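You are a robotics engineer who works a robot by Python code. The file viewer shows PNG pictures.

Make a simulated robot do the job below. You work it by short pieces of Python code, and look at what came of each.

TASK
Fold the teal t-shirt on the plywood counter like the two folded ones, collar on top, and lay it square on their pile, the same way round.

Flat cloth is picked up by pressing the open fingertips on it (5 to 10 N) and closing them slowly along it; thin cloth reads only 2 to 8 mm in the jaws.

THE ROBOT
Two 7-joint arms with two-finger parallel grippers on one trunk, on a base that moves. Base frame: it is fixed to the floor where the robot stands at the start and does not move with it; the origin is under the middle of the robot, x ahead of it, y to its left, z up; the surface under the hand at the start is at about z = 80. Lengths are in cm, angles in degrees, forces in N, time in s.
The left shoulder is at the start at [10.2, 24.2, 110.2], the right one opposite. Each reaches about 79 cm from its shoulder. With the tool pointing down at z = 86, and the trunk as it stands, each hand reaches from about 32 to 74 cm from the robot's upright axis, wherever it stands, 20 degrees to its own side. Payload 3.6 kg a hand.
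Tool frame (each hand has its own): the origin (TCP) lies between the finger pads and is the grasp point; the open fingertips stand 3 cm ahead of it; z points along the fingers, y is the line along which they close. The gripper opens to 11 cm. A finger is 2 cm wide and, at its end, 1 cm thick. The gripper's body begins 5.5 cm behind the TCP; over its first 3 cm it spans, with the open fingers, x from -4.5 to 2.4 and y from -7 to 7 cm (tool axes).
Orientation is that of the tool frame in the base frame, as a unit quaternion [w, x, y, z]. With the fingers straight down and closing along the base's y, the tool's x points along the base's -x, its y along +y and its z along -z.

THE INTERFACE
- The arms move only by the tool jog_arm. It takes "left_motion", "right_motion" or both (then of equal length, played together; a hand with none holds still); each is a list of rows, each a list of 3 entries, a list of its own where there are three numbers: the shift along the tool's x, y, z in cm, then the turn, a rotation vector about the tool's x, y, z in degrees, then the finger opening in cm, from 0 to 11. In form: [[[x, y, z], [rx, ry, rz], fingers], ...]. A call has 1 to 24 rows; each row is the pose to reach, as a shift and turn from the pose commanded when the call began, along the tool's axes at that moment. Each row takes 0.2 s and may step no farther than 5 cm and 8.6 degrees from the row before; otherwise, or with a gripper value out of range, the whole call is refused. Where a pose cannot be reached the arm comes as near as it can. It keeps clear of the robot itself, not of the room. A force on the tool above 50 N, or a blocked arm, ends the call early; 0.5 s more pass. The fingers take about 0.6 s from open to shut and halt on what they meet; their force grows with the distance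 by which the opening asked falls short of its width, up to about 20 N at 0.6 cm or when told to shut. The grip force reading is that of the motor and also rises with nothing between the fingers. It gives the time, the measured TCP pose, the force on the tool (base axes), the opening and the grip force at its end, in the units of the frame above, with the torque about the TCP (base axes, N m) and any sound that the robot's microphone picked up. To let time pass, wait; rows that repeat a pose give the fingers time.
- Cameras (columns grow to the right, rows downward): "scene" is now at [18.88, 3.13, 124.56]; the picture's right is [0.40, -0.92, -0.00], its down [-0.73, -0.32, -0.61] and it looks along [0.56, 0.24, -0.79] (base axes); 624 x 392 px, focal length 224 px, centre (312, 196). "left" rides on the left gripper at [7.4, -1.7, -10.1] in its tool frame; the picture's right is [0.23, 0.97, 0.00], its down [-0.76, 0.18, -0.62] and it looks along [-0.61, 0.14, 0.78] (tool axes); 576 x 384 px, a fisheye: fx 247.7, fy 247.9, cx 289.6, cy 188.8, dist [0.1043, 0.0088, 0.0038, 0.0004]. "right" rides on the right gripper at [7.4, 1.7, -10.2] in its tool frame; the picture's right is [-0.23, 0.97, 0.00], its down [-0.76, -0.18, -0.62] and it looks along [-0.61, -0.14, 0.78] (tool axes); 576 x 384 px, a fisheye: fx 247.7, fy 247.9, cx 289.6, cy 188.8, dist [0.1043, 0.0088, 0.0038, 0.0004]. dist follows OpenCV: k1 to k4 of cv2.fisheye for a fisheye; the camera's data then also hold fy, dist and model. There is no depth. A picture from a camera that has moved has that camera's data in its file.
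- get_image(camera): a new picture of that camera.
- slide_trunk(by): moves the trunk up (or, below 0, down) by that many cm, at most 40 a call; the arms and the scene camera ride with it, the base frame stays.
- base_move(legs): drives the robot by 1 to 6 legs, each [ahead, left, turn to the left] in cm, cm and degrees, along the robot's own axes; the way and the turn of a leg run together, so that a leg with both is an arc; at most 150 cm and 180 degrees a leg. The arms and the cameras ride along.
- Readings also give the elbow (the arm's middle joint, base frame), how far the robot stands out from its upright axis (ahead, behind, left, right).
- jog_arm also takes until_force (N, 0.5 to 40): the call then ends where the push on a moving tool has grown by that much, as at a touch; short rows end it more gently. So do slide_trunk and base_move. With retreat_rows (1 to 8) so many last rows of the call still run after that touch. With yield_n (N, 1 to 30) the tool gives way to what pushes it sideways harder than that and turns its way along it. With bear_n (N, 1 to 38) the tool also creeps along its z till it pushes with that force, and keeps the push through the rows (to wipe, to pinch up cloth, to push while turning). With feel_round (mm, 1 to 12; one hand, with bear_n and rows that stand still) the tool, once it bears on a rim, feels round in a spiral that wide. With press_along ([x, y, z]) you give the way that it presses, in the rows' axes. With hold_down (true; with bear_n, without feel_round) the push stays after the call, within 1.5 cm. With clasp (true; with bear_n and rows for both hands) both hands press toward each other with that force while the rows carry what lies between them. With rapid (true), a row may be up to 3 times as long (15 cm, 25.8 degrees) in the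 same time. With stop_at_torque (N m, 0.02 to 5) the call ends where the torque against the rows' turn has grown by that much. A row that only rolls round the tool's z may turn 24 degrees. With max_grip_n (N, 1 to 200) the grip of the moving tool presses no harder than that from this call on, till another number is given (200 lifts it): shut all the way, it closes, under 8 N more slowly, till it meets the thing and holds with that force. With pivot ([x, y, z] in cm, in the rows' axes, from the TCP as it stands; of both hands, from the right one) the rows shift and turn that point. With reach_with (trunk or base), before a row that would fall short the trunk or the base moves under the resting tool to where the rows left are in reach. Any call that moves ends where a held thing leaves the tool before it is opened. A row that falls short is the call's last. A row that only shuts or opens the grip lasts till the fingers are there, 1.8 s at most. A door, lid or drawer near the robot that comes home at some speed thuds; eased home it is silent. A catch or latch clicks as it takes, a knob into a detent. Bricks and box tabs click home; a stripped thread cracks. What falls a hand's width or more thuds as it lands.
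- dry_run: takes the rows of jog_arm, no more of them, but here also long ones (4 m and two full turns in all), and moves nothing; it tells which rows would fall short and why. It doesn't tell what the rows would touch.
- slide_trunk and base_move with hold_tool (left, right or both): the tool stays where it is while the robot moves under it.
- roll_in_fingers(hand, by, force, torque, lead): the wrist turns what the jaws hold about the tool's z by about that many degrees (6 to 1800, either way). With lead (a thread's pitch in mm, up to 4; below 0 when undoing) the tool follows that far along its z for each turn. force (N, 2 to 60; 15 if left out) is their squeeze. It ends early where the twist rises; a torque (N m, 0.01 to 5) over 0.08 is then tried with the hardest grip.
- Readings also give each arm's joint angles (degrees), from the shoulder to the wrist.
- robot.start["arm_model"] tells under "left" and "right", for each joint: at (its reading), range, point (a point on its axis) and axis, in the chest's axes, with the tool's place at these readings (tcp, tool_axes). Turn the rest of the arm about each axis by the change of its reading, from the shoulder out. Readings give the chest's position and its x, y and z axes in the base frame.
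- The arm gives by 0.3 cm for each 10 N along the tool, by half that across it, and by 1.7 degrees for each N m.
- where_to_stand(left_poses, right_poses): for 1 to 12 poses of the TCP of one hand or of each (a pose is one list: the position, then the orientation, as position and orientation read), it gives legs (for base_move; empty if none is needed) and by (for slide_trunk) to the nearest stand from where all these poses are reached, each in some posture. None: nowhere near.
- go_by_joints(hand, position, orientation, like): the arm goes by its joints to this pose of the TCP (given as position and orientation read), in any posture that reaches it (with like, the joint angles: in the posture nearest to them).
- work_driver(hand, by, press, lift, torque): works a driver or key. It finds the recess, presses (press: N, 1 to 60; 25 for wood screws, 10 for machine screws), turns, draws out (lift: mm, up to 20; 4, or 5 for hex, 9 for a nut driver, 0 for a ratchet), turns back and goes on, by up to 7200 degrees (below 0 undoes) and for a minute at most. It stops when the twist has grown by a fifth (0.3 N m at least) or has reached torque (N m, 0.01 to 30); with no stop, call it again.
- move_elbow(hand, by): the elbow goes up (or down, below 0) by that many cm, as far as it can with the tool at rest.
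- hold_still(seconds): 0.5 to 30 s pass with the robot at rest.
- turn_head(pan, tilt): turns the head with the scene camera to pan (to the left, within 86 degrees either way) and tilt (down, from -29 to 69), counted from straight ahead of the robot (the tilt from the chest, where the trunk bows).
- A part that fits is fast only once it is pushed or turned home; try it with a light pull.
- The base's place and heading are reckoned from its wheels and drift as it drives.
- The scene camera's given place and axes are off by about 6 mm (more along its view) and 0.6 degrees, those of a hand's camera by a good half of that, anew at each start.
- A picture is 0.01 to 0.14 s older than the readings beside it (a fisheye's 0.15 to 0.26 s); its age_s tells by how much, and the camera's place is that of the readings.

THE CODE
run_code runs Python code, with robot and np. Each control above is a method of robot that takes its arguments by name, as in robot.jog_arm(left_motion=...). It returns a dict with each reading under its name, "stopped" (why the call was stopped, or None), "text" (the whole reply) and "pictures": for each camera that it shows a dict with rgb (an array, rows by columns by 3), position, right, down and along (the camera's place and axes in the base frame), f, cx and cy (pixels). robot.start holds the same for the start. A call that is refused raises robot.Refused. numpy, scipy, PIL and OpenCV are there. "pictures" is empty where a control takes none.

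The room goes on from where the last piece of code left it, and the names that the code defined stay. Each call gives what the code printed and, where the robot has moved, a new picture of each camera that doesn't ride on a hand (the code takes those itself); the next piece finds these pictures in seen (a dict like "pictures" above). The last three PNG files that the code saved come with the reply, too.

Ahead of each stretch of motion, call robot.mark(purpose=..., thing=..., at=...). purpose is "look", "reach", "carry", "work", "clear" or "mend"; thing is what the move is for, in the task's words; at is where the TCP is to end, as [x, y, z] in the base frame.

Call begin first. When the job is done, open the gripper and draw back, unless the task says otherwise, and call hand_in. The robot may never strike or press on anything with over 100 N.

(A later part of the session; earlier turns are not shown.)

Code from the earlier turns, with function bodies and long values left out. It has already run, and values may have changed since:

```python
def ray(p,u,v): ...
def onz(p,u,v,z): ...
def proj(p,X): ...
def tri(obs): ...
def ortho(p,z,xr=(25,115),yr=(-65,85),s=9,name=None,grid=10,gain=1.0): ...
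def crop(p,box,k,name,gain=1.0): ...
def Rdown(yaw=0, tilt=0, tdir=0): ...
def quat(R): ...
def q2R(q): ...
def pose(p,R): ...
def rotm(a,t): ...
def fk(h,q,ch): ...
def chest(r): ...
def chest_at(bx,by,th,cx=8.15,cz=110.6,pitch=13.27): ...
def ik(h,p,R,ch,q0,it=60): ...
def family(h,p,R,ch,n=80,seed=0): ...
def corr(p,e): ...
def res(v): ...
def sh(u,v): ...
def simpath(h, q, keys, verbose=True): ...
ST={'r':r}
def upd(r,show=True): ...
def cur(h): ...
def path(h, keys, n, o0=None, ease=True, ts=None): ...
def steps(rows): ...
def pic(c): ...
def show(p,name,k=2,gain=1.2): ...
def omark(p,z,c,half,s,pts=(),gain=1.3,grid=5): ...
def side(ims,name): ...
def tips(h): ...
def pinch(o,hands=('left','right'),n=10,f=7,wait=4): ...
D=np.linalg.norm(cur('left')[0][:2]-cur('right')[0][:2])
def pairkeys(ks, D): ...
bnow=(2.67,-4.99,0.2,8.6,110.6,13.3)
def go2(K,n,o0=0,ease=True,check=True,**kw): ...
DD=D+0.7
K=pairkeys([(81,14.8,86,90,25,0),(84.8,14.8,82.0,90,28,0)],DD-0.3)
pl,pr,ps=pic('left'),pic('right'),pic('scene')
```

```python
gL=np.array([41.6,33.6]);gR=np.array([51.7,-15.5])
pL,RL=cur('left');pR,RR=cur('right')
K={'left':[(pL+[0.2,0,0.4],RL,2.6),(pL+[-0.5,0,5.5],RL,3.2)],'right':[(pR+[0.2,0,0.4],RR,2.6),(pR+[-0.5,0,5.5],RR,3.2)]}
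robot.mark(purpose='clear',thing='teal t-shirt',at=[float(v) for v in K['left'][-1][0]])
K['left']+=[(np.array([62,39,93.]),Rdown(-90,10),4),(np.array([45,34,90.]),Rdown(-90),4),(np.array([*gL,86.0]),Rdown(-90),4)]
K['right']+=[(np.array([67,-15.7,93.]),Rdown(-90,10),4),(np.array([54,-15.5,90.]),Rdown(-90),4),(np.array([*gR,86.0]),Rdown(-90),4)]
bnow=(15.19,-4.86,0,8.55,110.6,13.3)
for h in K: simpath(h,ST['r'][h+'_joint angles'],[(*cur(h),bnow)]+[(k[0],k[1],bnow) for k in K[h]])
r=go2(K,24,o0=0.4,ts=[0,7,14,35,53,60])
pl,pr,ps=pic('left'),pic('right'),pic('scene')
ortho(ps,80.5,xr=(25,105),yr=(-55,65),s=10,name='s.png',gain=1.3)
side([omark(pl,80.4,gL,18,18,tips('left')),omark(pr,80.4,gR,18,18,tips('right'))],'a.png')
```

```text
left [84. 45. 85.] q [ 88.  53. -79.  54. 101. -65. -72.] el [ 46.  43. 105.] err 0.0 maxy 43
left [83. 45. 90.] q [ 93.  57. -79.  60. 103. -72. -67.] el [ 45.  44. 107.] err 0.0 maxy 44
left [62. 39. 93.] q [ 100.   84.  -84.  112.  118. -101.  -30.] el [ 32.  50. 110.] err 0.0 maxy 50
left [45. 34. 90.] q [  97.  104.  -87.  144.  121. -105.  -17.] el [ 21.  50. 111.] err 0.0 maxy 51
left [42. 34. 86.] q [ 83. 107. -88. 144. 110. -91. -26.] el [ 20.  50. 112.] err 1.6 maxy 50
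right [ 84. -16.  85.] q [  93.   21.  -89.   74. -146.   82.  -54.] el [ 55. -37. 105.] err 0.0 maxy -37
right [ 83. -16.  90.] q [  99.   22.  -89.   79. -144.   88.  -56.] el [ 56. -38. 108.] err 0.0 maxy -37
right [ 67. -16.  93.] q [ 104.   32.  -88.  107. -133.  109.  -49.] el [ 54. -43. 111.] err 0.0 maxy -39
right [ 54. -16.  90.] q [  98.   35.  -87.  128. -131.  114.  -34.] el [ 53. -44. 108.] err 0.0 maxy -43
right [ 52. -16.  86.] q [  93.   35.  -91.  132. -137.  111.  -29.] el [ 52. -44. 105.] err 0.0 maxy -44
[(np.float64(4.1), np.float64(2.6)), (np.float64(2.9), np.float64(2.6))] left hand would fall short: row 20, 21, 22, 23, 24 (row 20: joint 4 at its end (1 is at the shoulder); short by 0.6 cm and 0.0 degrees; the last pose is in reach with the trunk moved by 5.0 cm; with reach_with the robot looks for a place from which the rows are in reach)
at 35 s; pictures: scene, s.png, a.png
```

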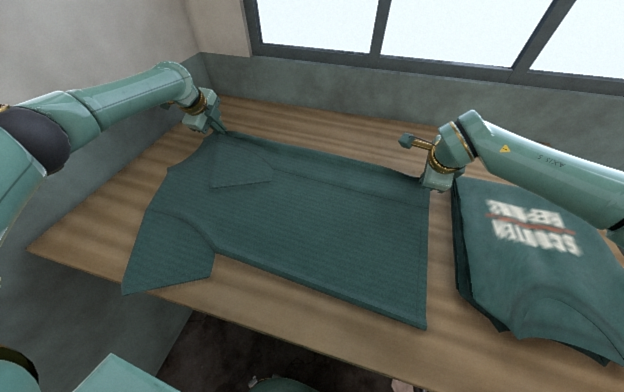

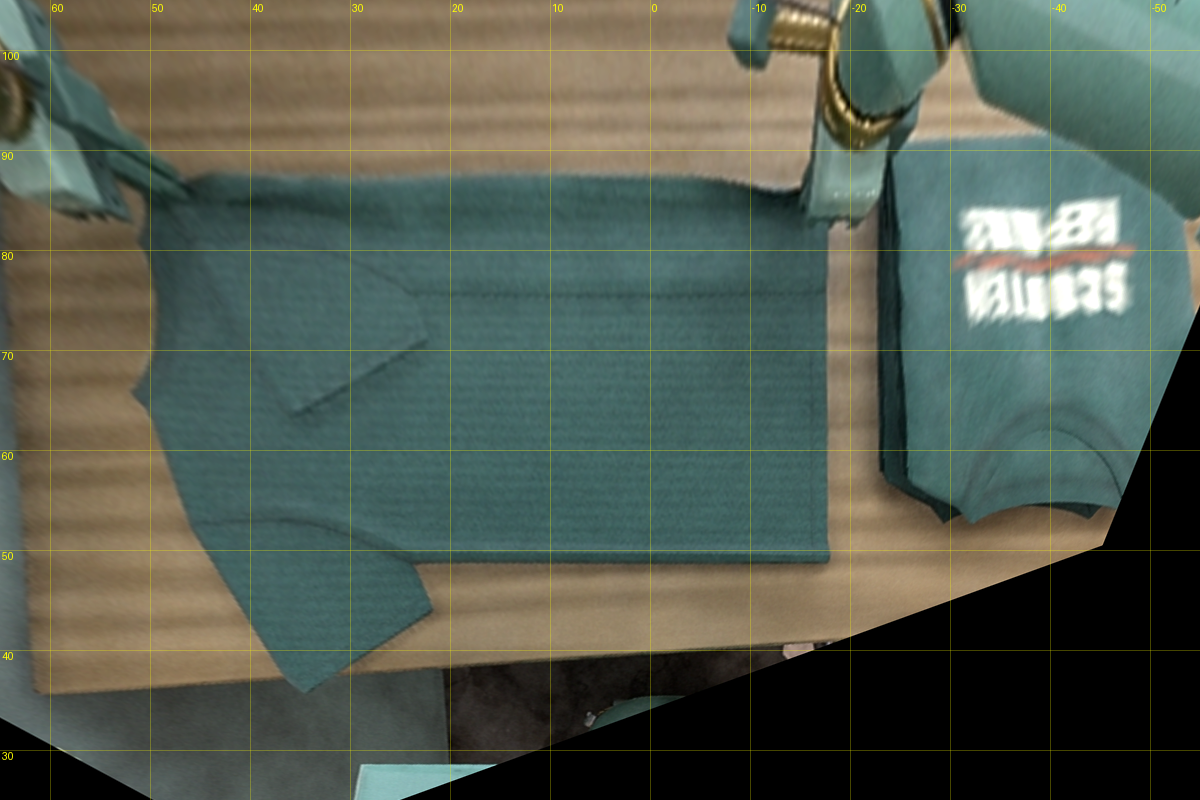

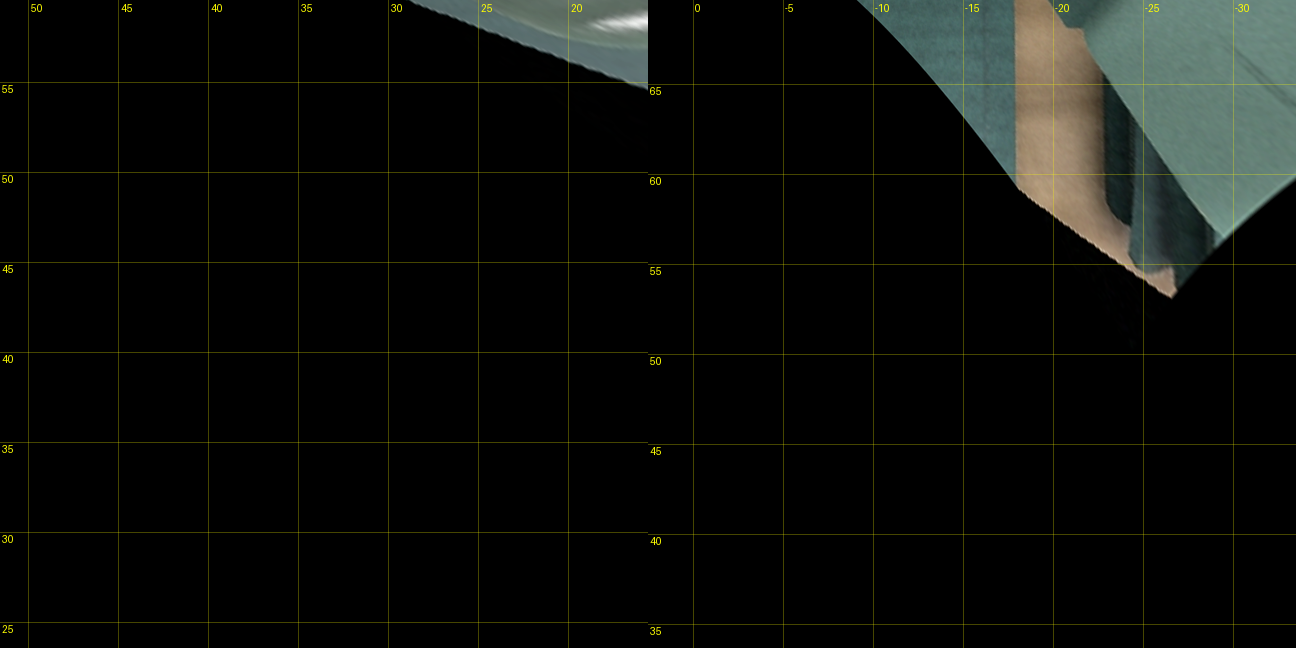

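```python
robot.mark(purpose='clear',thing='teal t-shirt',at=[83.4,45.5,91.0])
K={'left':[(pL+[0.3,0,0.5],RL,2.8)],'right':[(pR+[0.3,0,0.5],RR,2.8)]}
go2(K,3,o0=0.4,ease=False)
r=upd(robot.slide_trunk(by=6));print(r['chest axes'])
K={'left':[(np.array([62,39,93.]),Rdown(-90,10),4),(np.array([45,34,89.5]),Rdown(-90),4),(np.array([*gL,86.0]),Rdown(-90),4)],
'right':[(np.array([67,-15.7,93.]),Rdown(-90,10),4),(np.array([54,-15.5,89.5]),Rdown(-90),4),(np.array([*gR,86.0]),Rdown(-90),4)]}
robot.mark(purpose='reach',thing='teal t-shirt',at=[float(gL[0]),float(gL[1]),83.3])
r=go2(K,16,o0=None)
pl,pr,ps=pic('left'),pic('right'),pic('scene')
ortho(ps,80.5,xr=(25,105),yr=(-55,65),s=10,name='s.png',gain=1.3)
side([omark(pl,80.4,gL,18,18,tips('left')),omark(pr,80.4,gR,18,18,tips('right'))],'a.png')
```

```text
[(np.float64(0.2), np.float64(0.0)), (np.float64(0.2), np.float64(0.0))] every row is in reach
t 36.2 stopped None base [15.19, -4.86, -0.0] out [72.0, 32.0, 61.0, 39.0] chest [23.74, -4.91, 110.62]
  left [83.71, 45.44, 85.14] F [0.3, 0.0, -0.4] open 2.77 gf 0.1 el [46.1, 42.42, 105.4] q [88.5, 53.0, -79.2, 53.4, 101.2, -65.3, -72.6]
  right [83.68, -15.88, 85.19] F [-0.5, -0.1, -0.6] open 2.8 gf 0.0 el [55.41, -37.3, 105.01] q [93.2, 20.4, -89.0, 73.7, -145.5, 82.1, -54.4]
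t 37.6 stopped None base [15.2, -4.86, -0.0] out [72.0, 32.0, 61.0, 38.0] chest [21.59, -4.9, 116.6]
  left [83.7, 45.55, 91.0] F [0.5, 0.2, -0.1] open 2.77 gf 0.0 el [46.59, 38.3, 107.51] q [73.9, 41.1, -41.3, 40.9, 81.8, -78.9, -78.4]
  right [83.66, -15.86, 90.99] F [-0.5, -0.7, -0.5] open 2.8 gf 0.0 el [54.0, -35.38, 113.68] q [95.6, 16.9, -99.9, 66.2, -133.6, 72.4, -51.8]
[[0.9857, 0.0006, -0.1685], [-0.0006, 1.0, -0.0003], [0.1685, 0.0004, 0.9857]]
[(np.float64(3.7), np.float64(2.7)), (np.float64(2.7), np.float64(2.8))] every row is in reach
t 42.0 stopped None base [15.19, -4.86, -0.0] out [43.0, 32.0, 62.0, 45.0] chest [21.44, -4.92, 116.65]
  left [41.68, 33.56, 85.85] F [-0.2, -0.2, -0.2] open 4.07 gf 0.1 el [23.21, 50.41, 119.79] q [35.7, 100.4, -61.3, 140.7, 87.0, -71.7, -20.7]
  right [51.64, -15.56, 86.32] F [-0.7, -0.7, -0.2] open 4.1 gf 0.0 el [50.79, -43.7, 112.49] q [93.3, 33.0, -106.0, 124.5, -132.8, 91.8, -23.4]
at 42 s; pictures: scene, s.png, a.png
```

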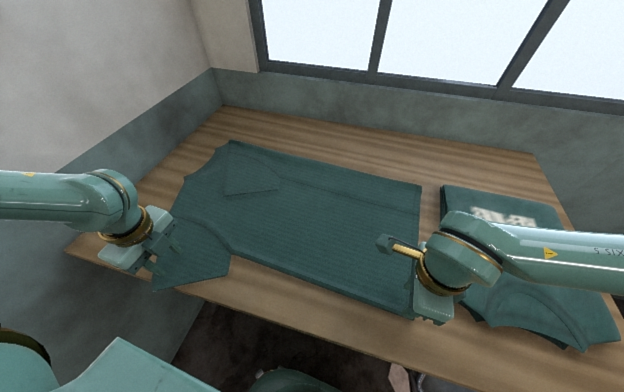

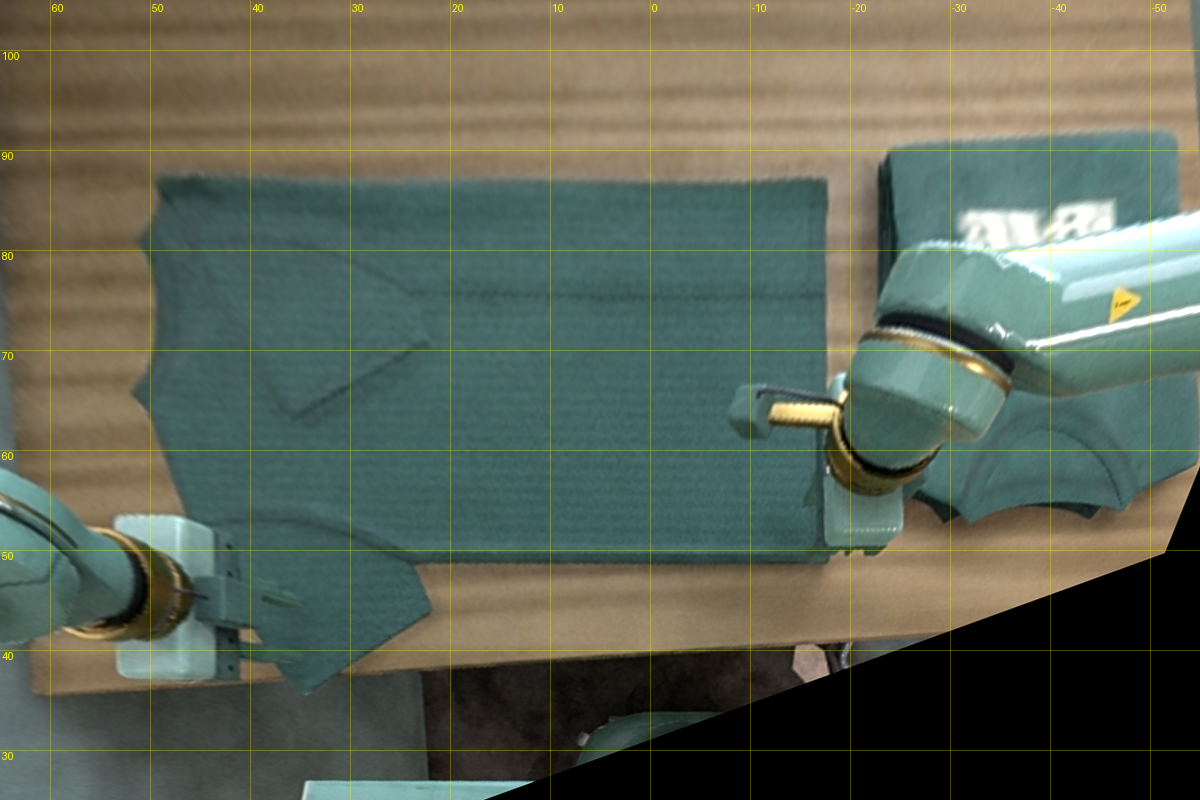

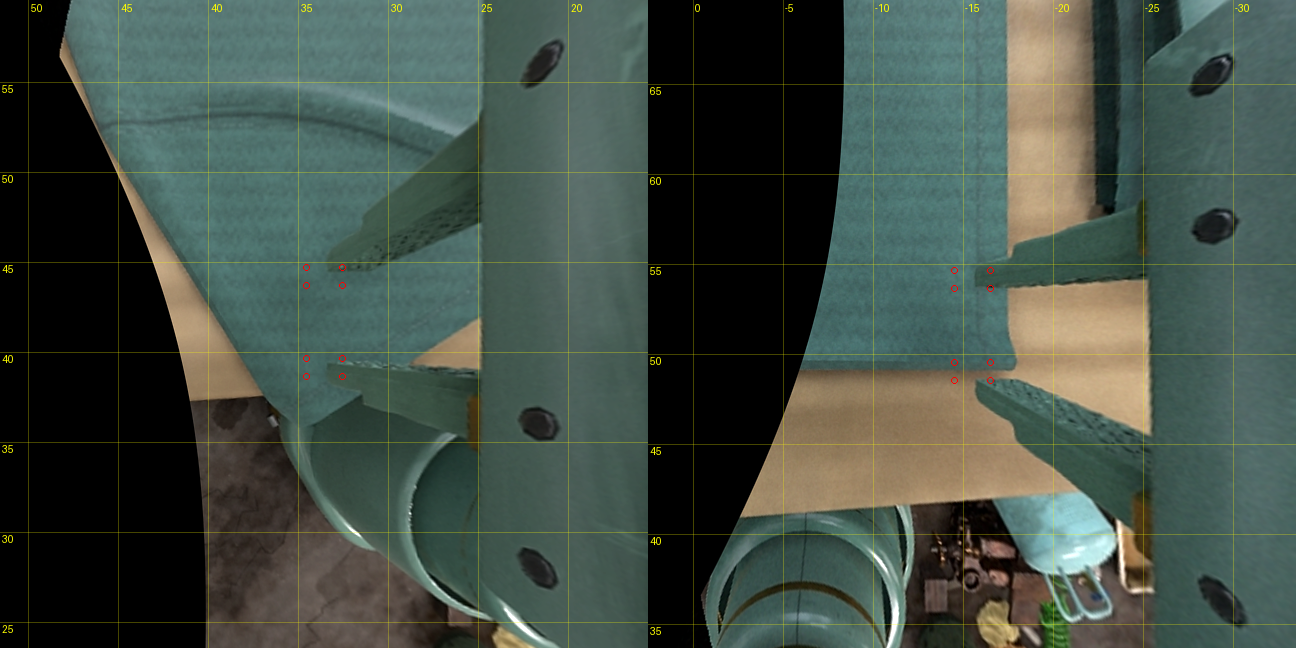

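```python
gL=np.array([41.7,33.7]);gR=np.array([52.1,-15.3])
K={'left':[(np.array([*gL,84.8]),Rdown(-90),4),(np.array([*gL,82.7]),Rdown(-90),4)],'right':[(np.array([*gR,85.1]),Rdown(-90),4),(np.array([*gR,83.0]),Rdown(-90),4)]}
go2(K,7,o0=4,ease=False,until_force=3)
robot.mark(purpose='work',thing='teal t-shirt',at=[float(gL[0]),float(gL[1]),83.2])
r=pinch(4,n=9,wait=3)
pl,pr,ps=pic('left'),pic('right'),pic('scene');show(pl,'l.png');show(pr,'r.png')
ortho(ps,80.5,xr=(25,105),yr=(-55,65),s=10,name='s.png',gain=1.3)
```

```text
[(np.float64(0.5), np.float64(0.2)), (np.float64(0.5), np.float64(0.1))] every row is in reach
t 44.2 stopped stopped in row 7 (left hand): the force on the tool changed by as much as was asked; the commanded pose now lies on the row's line, as far along as the tool got base [15.19, -4.86, -0.0] out [43.0, 32.0, 62.0, 45.0] chest [21.41, -4.93, 116.65]
  left [41.68, 33.63, 83.23] F [0.1, -0.2, 0.9] open 3.77 gf 0.1 el [24.12, 50.5, 117.7] q [33.4, 96.5, -63.0, 137.7, 82.6, -71.1, -20.2]
  right [52.13, -15.28, 83.41] F [-0.3, 0.4, 0.7] open 3.9 gf 0.1 el [50.99, -42.91, 110.88] q [90.2, 31.3, -108.0, 120.8, -135.6, 89.5, -23.1]
t 52.0 stopped None base [15.19, -4.86, -0.0] out [43.0, 32.0, 62.0, 45.0] chest [21.39, -4.95, 116.65]
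  left [41.69, 33.63, 83.15] F [-0.6, -0.1, 6.8] open 0.33 gf 3.5 el [24.2, 50.49, 117.69] q [33.3, 96.5, -63.0, 137.4, 82.5, -70.7, -20.6]
  right [52.14, -15.3, 83.35] F [0.8, -0.2, 6.4] open 0.36 gf 20.1 el [50.9, -42.9, 110.8] q [90.1, 31.3, -108.0, 120.7, -135.6, 89.4, -23.1]
at 52 s; pictures: scene, l.png, r.png, s.png
```

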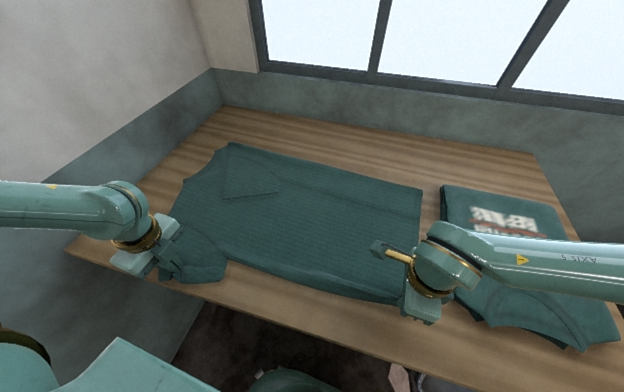

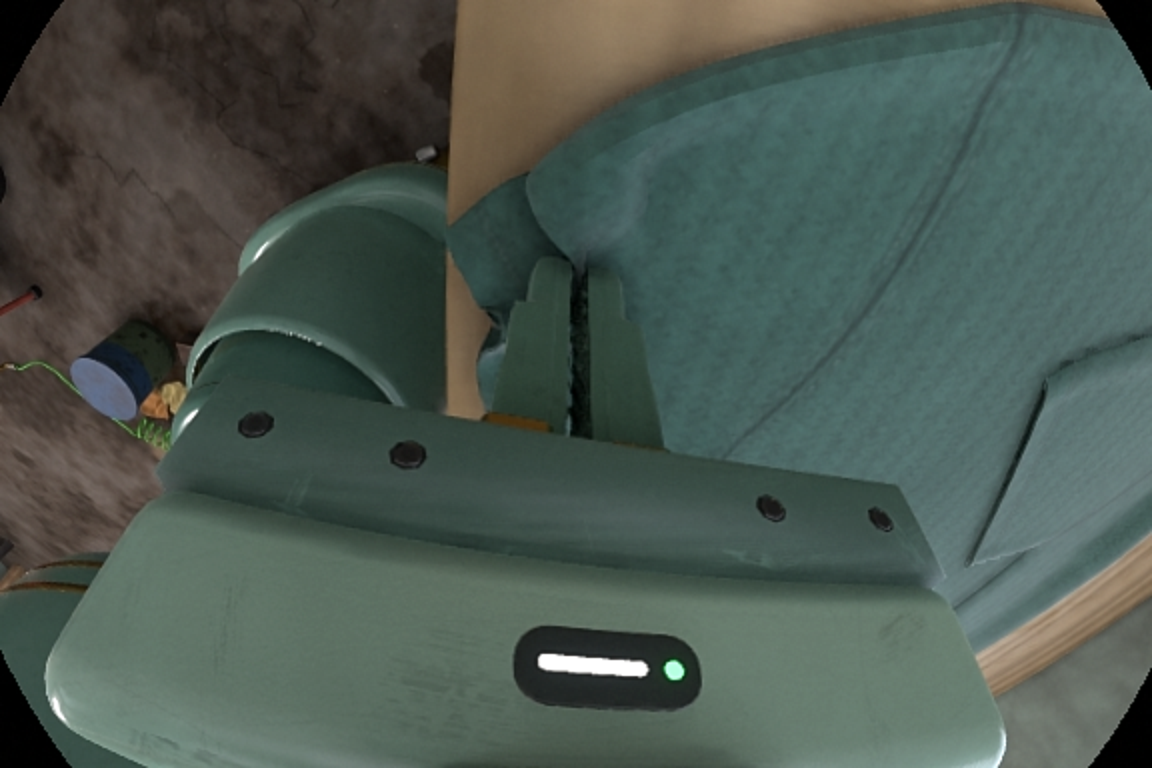

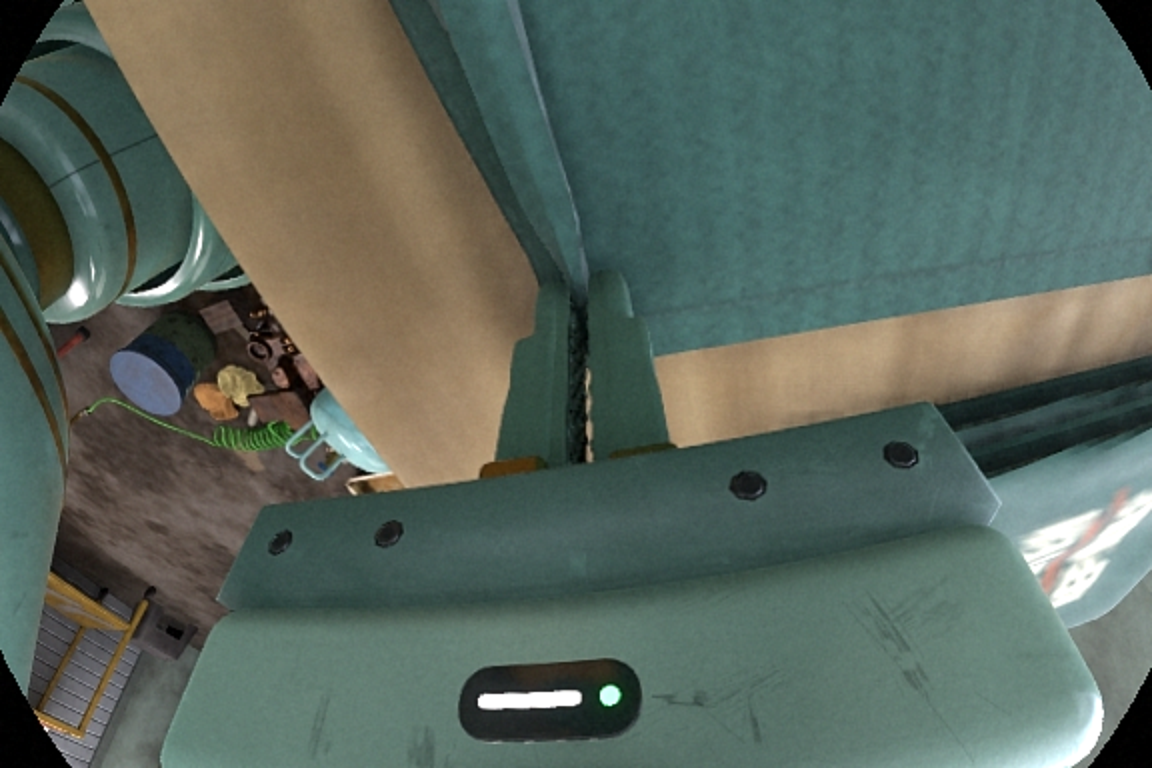

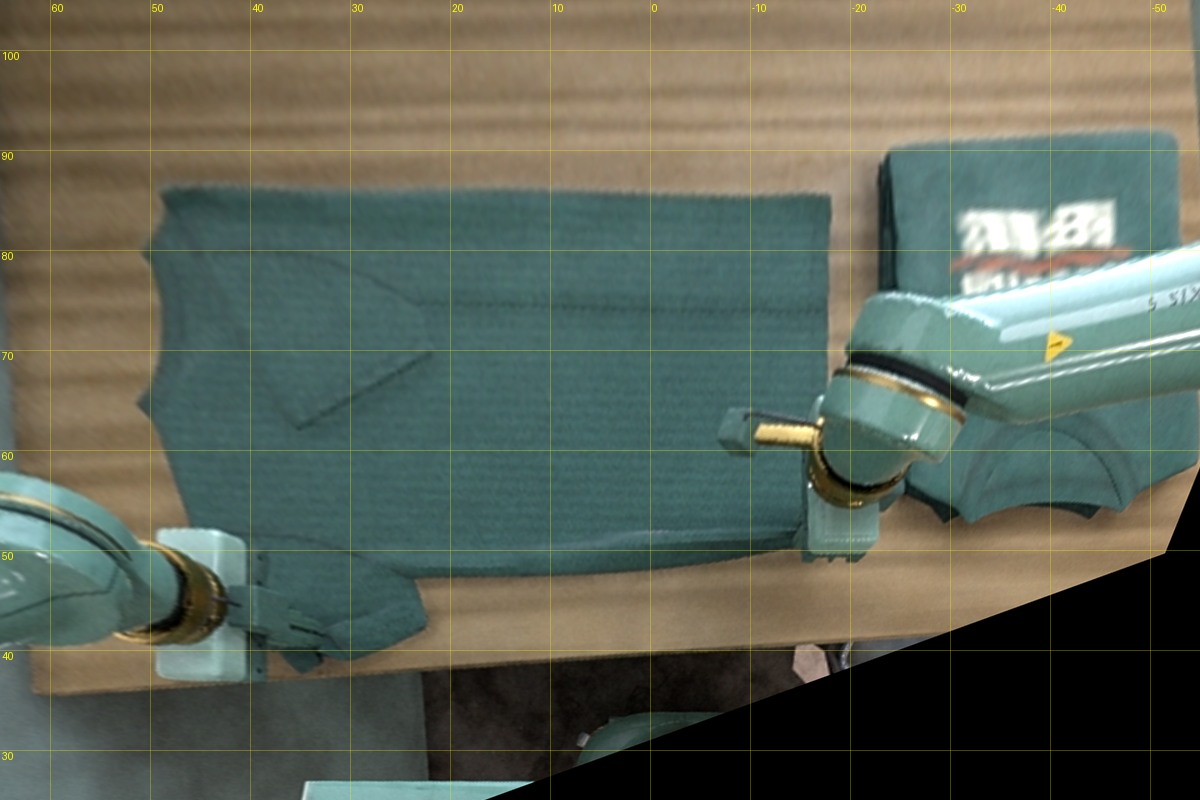

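```python
print(r['text'])
r2=robot.get_image(camera='left');print(r2['text'])
crop(r2['pictures']['left'],(210,70,370,230),6,'a.png',1.6)
```

```text
t: 52.0
left_position: [41.69, 33.63, 83.15]
left_orientation: [-0.001, 0.708, 0.706, 0.0]
left_force: [-0.6, -0.1, 6.8]
left_mean force: [-0.19, -0.25, 6.6]
left_torque: [0.01, 0.03, 0.01]
left_opening: 0.33
left_gripper_force: 3.5
left_joint angles: [33.3, 96.5, -63.0, 137.4, 82.5, -70.7, -20.6]
left_elbow: [24.2, 50.49, 117.69]
right_position: [52.14, -15.3, 83.35]
right_orientation: [0.001, 0.707, 0.707, 0.0]
right_force: [0.8, -0.2, 6.4]
right_mean force: [0.86, 0.0, 6.81]
right_torque: [0.08, -0.12, 0.01]
right_opening: 0.36
right_gripper_force: 20.1
right_joint angles: [90.1, 31.3, -108.0, 120.7, -135.6, 89.4, -23.1]
right_elbow: [50.9, -42.9, 110.8]
left joints allow a turn about the tool's z of: [150.0, -190.0]
right joints allow a turn about the tool's z of: [220.0, -170.0]
trunk travel left (down, up): [-28.0, 48.3]
robot x, y, heading: [15.19, -4.86, -0.0]
stands out: [43.0, 32.0, 62.0, 45.0]
chest position: [21.39, -4.95, 116.65]
chest axes: [[0.9861, 0.0007, -0.1663], [-0.0007, 1.0, 0.0001], [0.1663, 0.0, 0.9861]]
head pan, tilt: [19.9, 49.9]
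taken
at 52 s; pictures: a.png
```

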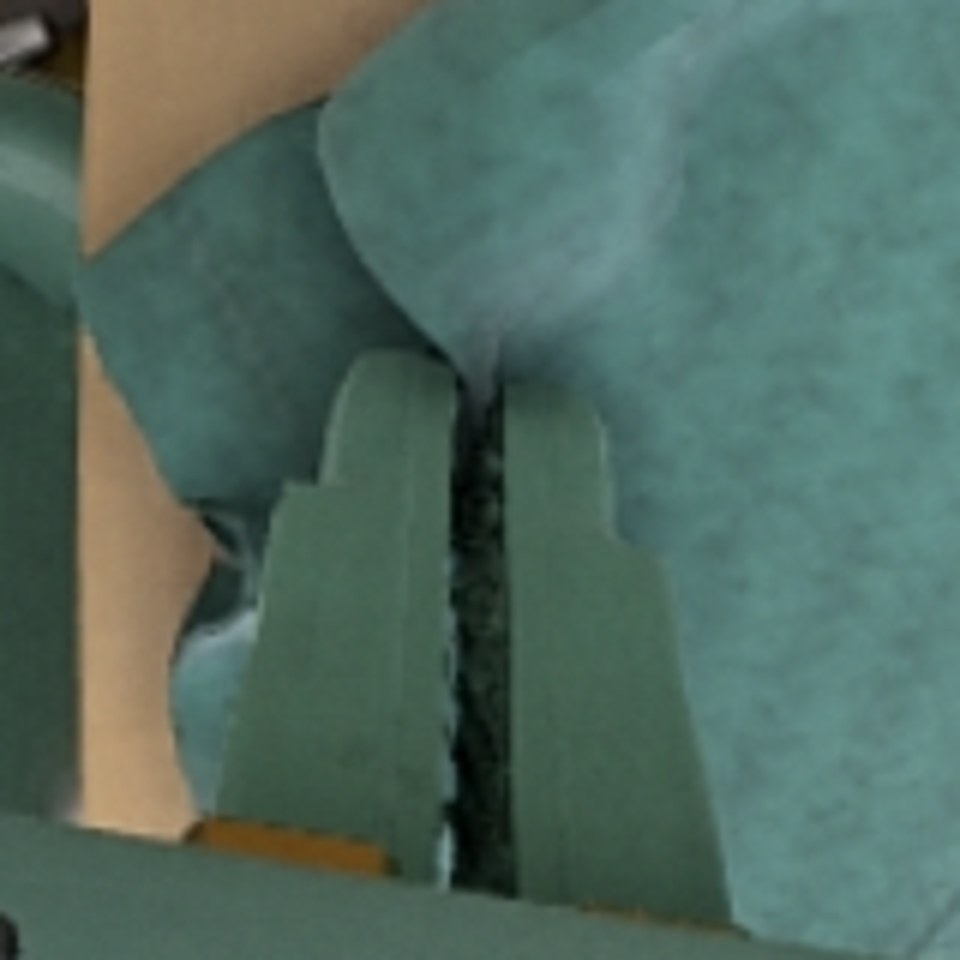

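```python
def tipkey(x,y,z,R,o): return (np.array([x,y,z])-3*R[:,2],R,o)
K={'left':[],'right':[]}
for ph in (25,55,90,125,155,180):
    c,s_=np.cos(np.radians(ph)),np.sin(np.radians(ph));w=ph/180
    tl=np.interp(ph,[0,90,180],[0,-22,-8]);tr=np.interp(ph,[0,90,180],[0,-25,-35])
    K['left'].append(tipkey(58.35-16.65*c,33.63,80.2+14.0*s_+2.4*w,Rdown(-90,tl,0),0))
    K['right'].append(tipkey(57.9-5.8*c,-15.4,80.4+5.3*s_+1.7*w,Rdown(-90,tr,0),0))
robot.mark(purpose='work',thing='teal t-shirt',at=[float(v) for v in K['left'][-1][0]])
r=go2(K,22)
pl,pr,ps=pic('left'),pic('right'),pic('scene');show(pl,'l.png');show(pr,'r.png')
ortho(ps,80.8,xr=(25,105),yr=(-55,65),s=10,name='s.png',gain=1.3)
```

```text
[(np.float64(2.9), np.float64(2.4)), (np.float64(1.1), np.float64(2.7))] every row is in reach
t 57.6 stopped None base [15.19, -4.86, -0.0] out [69.0, 32.0, 49.0, 33.0] chest [21.47, -4.91, 116.68]
  left [75.38, 33.63, 85.12] F [0.0, -0.5, 0.4] open 0.28 gf 2.9 el [49.28, 34.21, 107.39] q [77.9, 33.4, -64.8, 43.3, 107.3, -114.9, -45.1]
  right [65.44, -15.4, 84.24] F [-0.4, -0.1, 0.5] open 0.36 gf 20.2 el [54.09, -30.4, 110.61] q [90.8, 7.4, -112.0, 47.9, -98.2, 117.2, -92.6]
at 58 s; pictures: scene, l.png, r.png, s.png
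```

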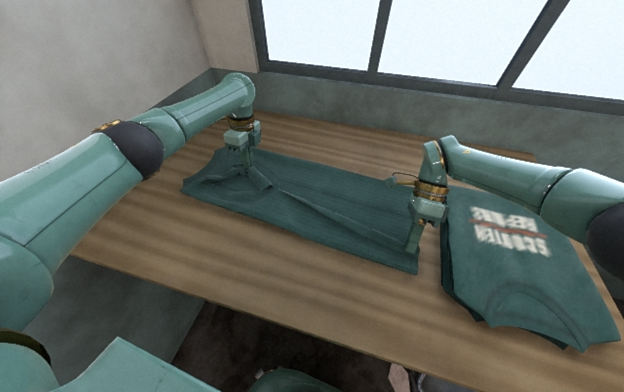

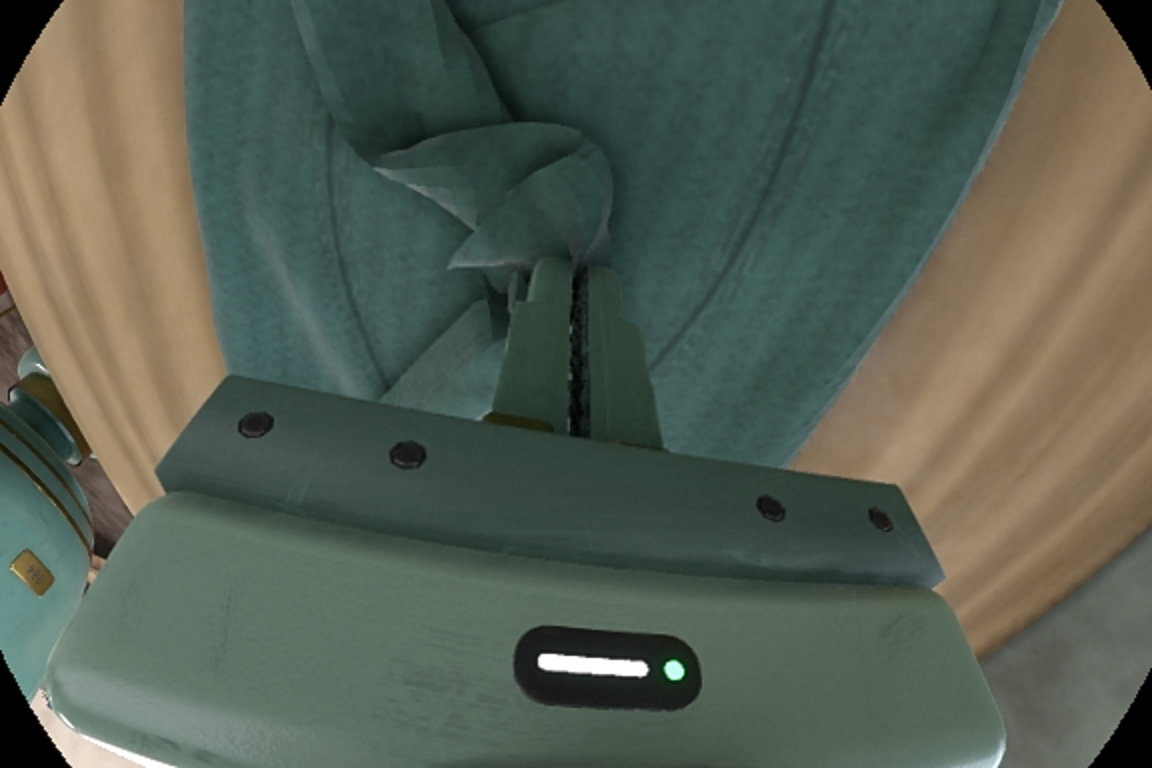

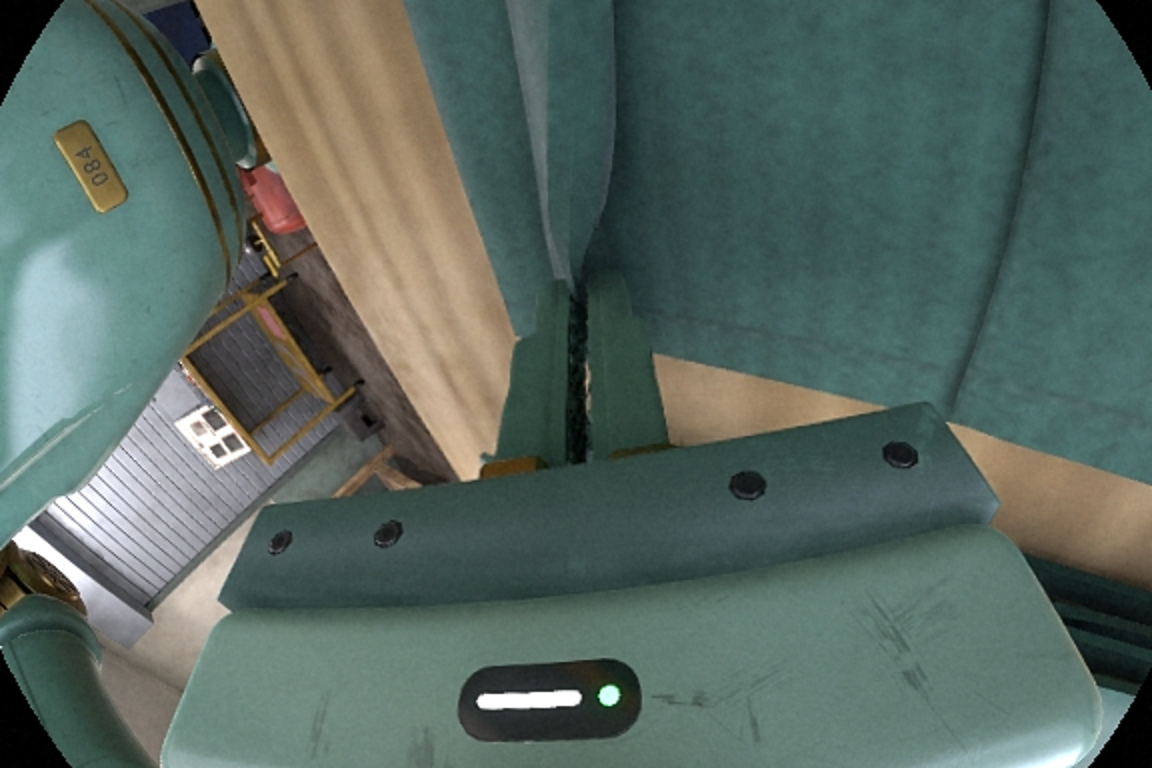

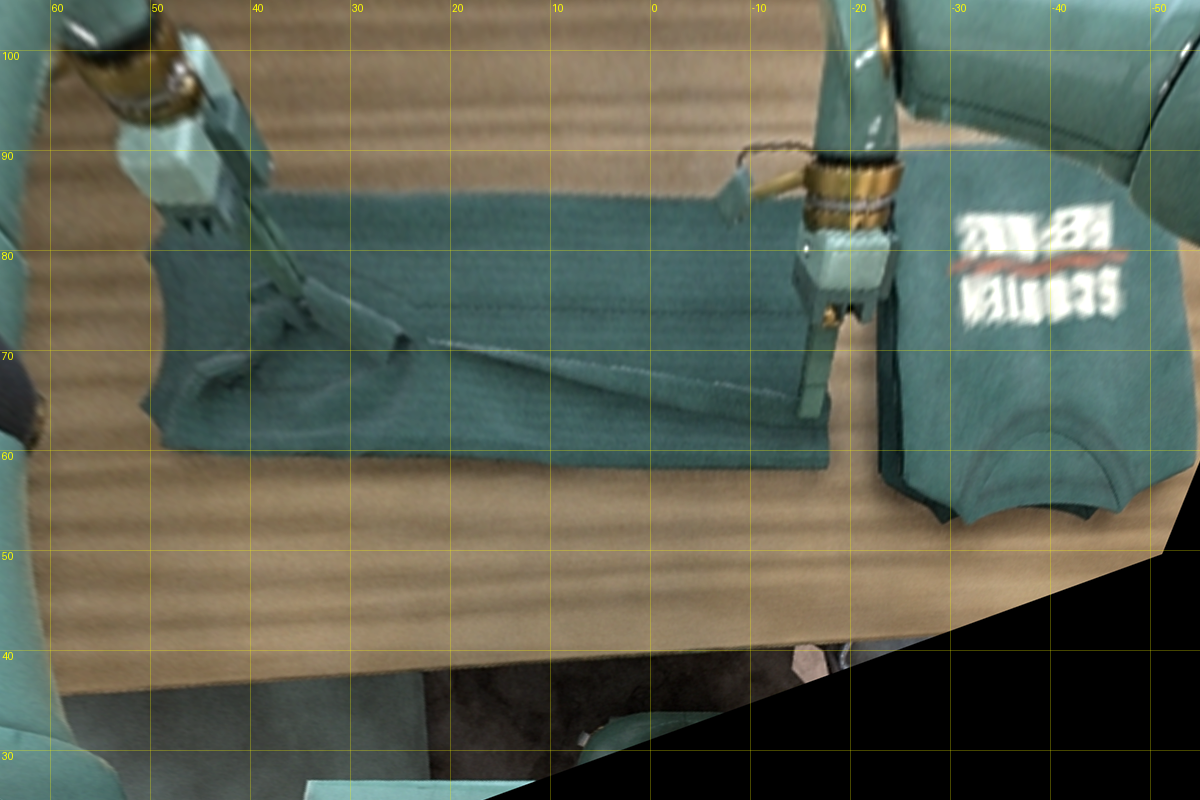

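```python
K={'left':[tipkey(73.8,33.6,82.2,Rdown(-90,-10,0),0),tipkey(73.8,33.6,82.3,Rdown(-90,-10,0),3.5),tipkey(77,33.6,83.3,Rdown(-90,0,0),3.5),tipkey(78.5,32,90,Rdown(-90,8,0),3.5)],
'right':[tipkey(63.7,-15.4,81.8,Rdown(-90,-35,0),0),tipkey(63.9,-15.4,82.0,Rdown(-90,-32,0),3.5),tipkey(68,-15.4,82.3,Rdown(-90,-18,0),3.5),tipkey(71,-15.4,89,Rdown(-90,0,0),3.5)]}
robot.mark(purpose='clear',thing='teal t-shirt',at=[float(v) for v in K['left'][-1][0]])
r=go2(K,14,ts=[0,2,5.5,9.5,14],ease=False)
pl,pr,ps=pic('left'),pic('right'),pic('scene');show(pl,'l.png');show(pr,'r.png')
ortho(ps,80.8,xr=(25,105),yr=(-55,65),s=10,name='s.png',gain=1.3)
```

```text
[(np.float64(2.1), np.float64(2.5)), (np.float64(2.2), np.float64(4.0))] every row is in reach
t 61.1 stopped None base [15.19, -4.86, -0.0] out [67.0, 32.0, 51.0, 40.0] chest [21.45, -4.93, 116.68]
  left [77.97, 32.03, 93.02] F [0.5, 0.0, -0.5] open 3.5 gf 0.0 el [47.1, 38.39, 109.21] q [79.5, 42.4, -60.9, 65.6, 102.6, -108.6, -37.1]
  right [70.92, -15.5, 92.04] F [-0.5, -0.3, 0.0] open 3.52 gf 0.0 el [53.4, -37.89, 117.1] q [102.3, 21.6, -104.1, 80.5, -112.9, 92.2, -59.1]
at 61 s; pictures: scene, l.png, r.png, s.png
```

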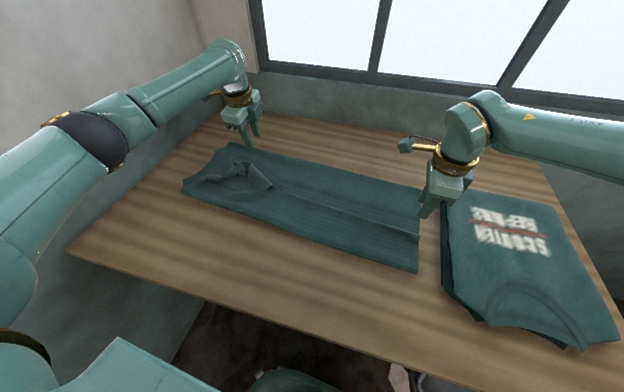

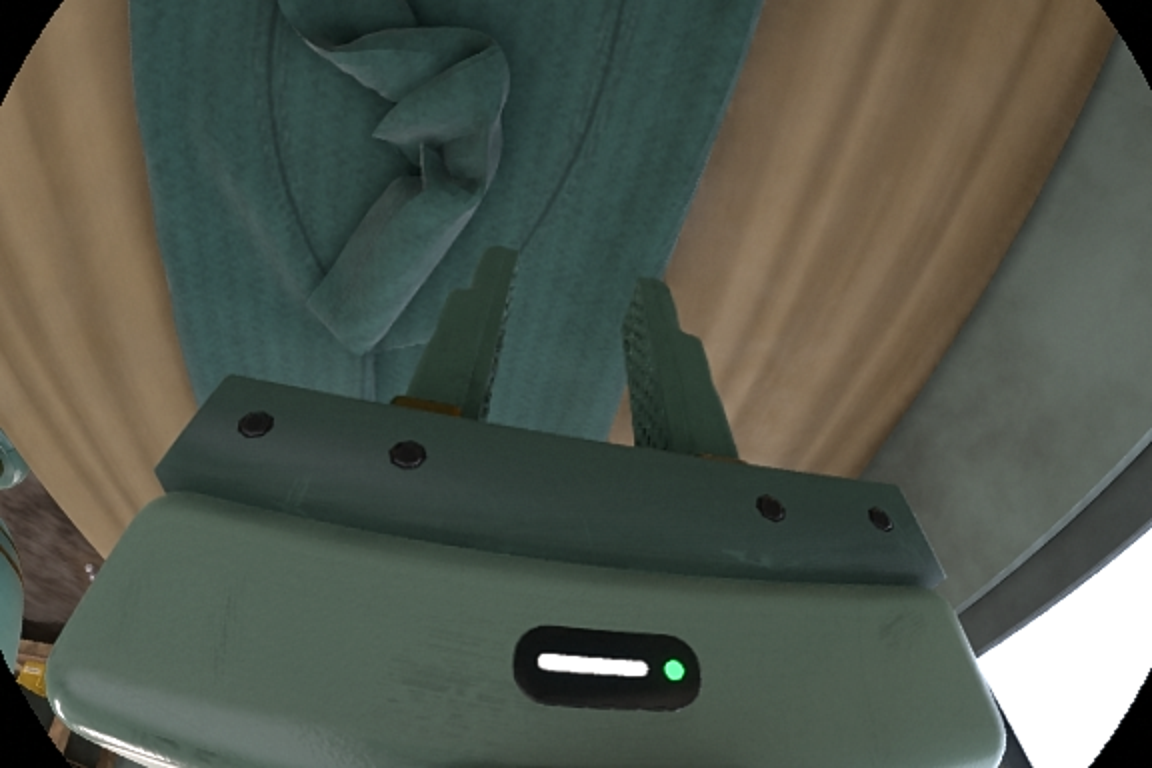

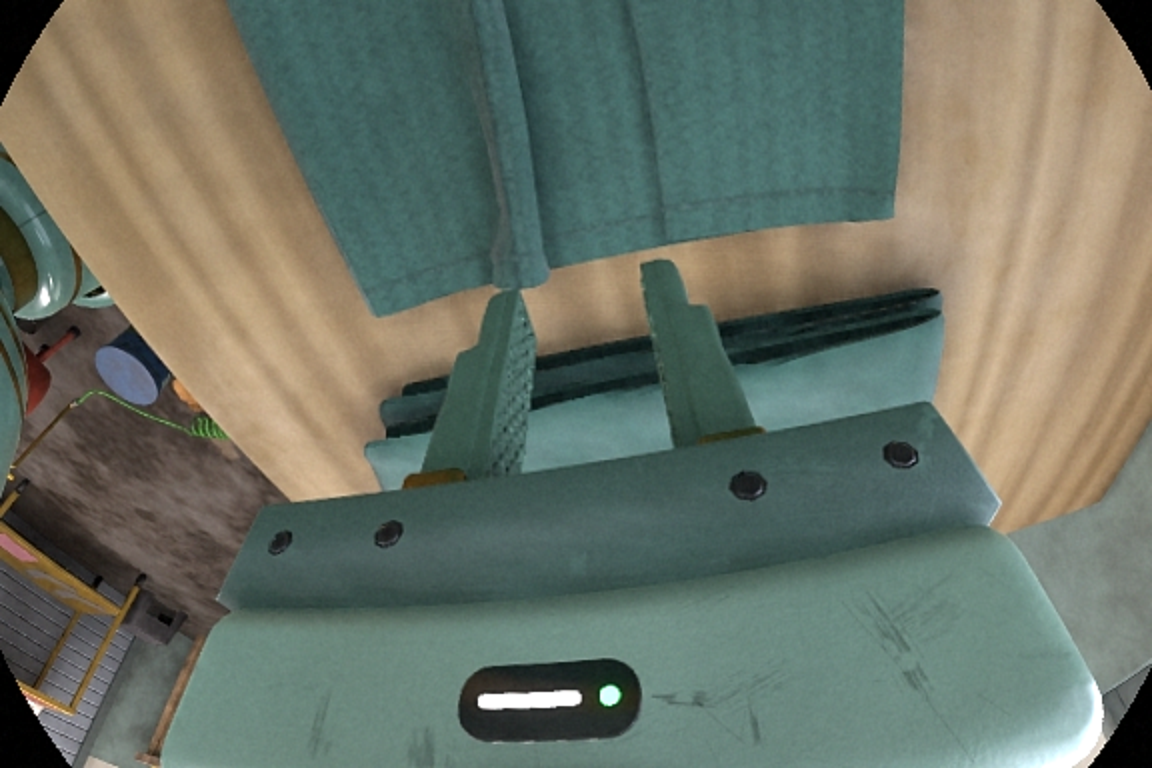

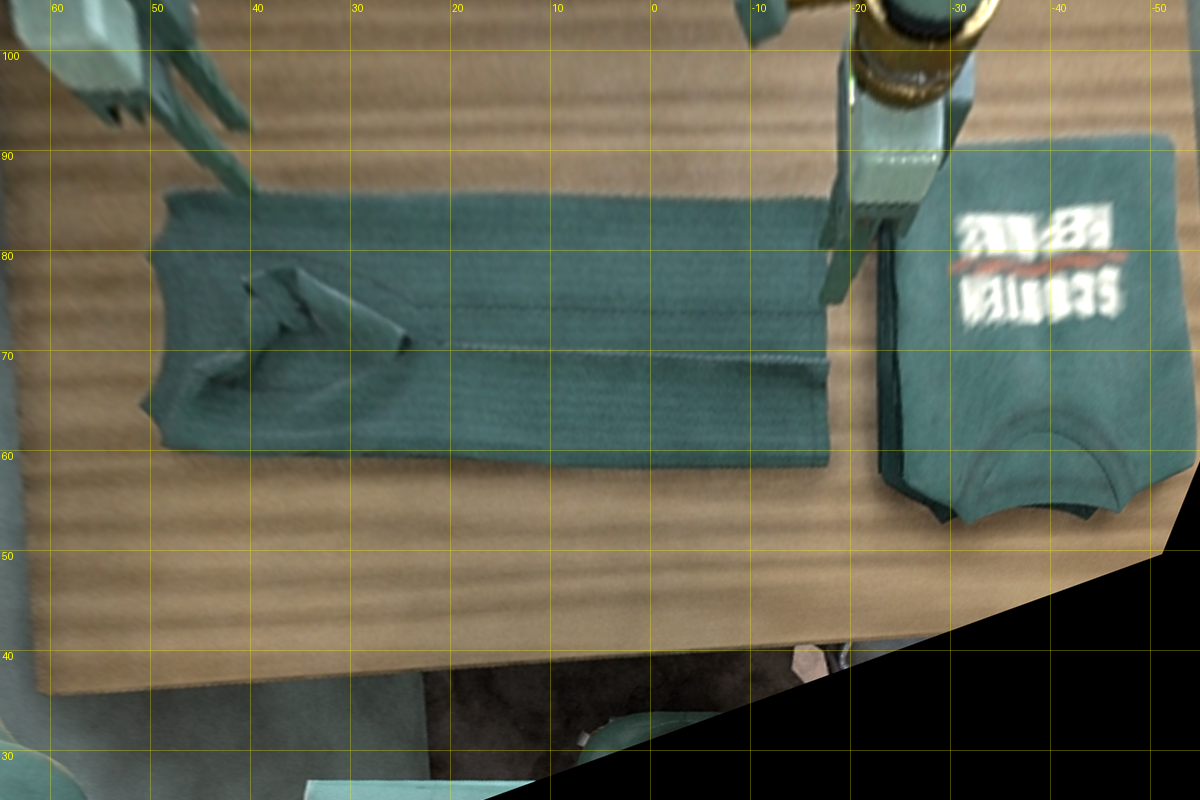

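```python
a=crop(ps,(185,135,305,215),8,'a.png',1.7)
b=crop(pl,(120,0,290,190),5,'b.png',1.6)
side([omark(ps,82,(72,34),14,22,gain=1.7),omark(pl,82,(72,34),14,22,gain=1.7)],'c.png')
```

```text
at 61 s; pictures: a.png, b.png, c.png
```

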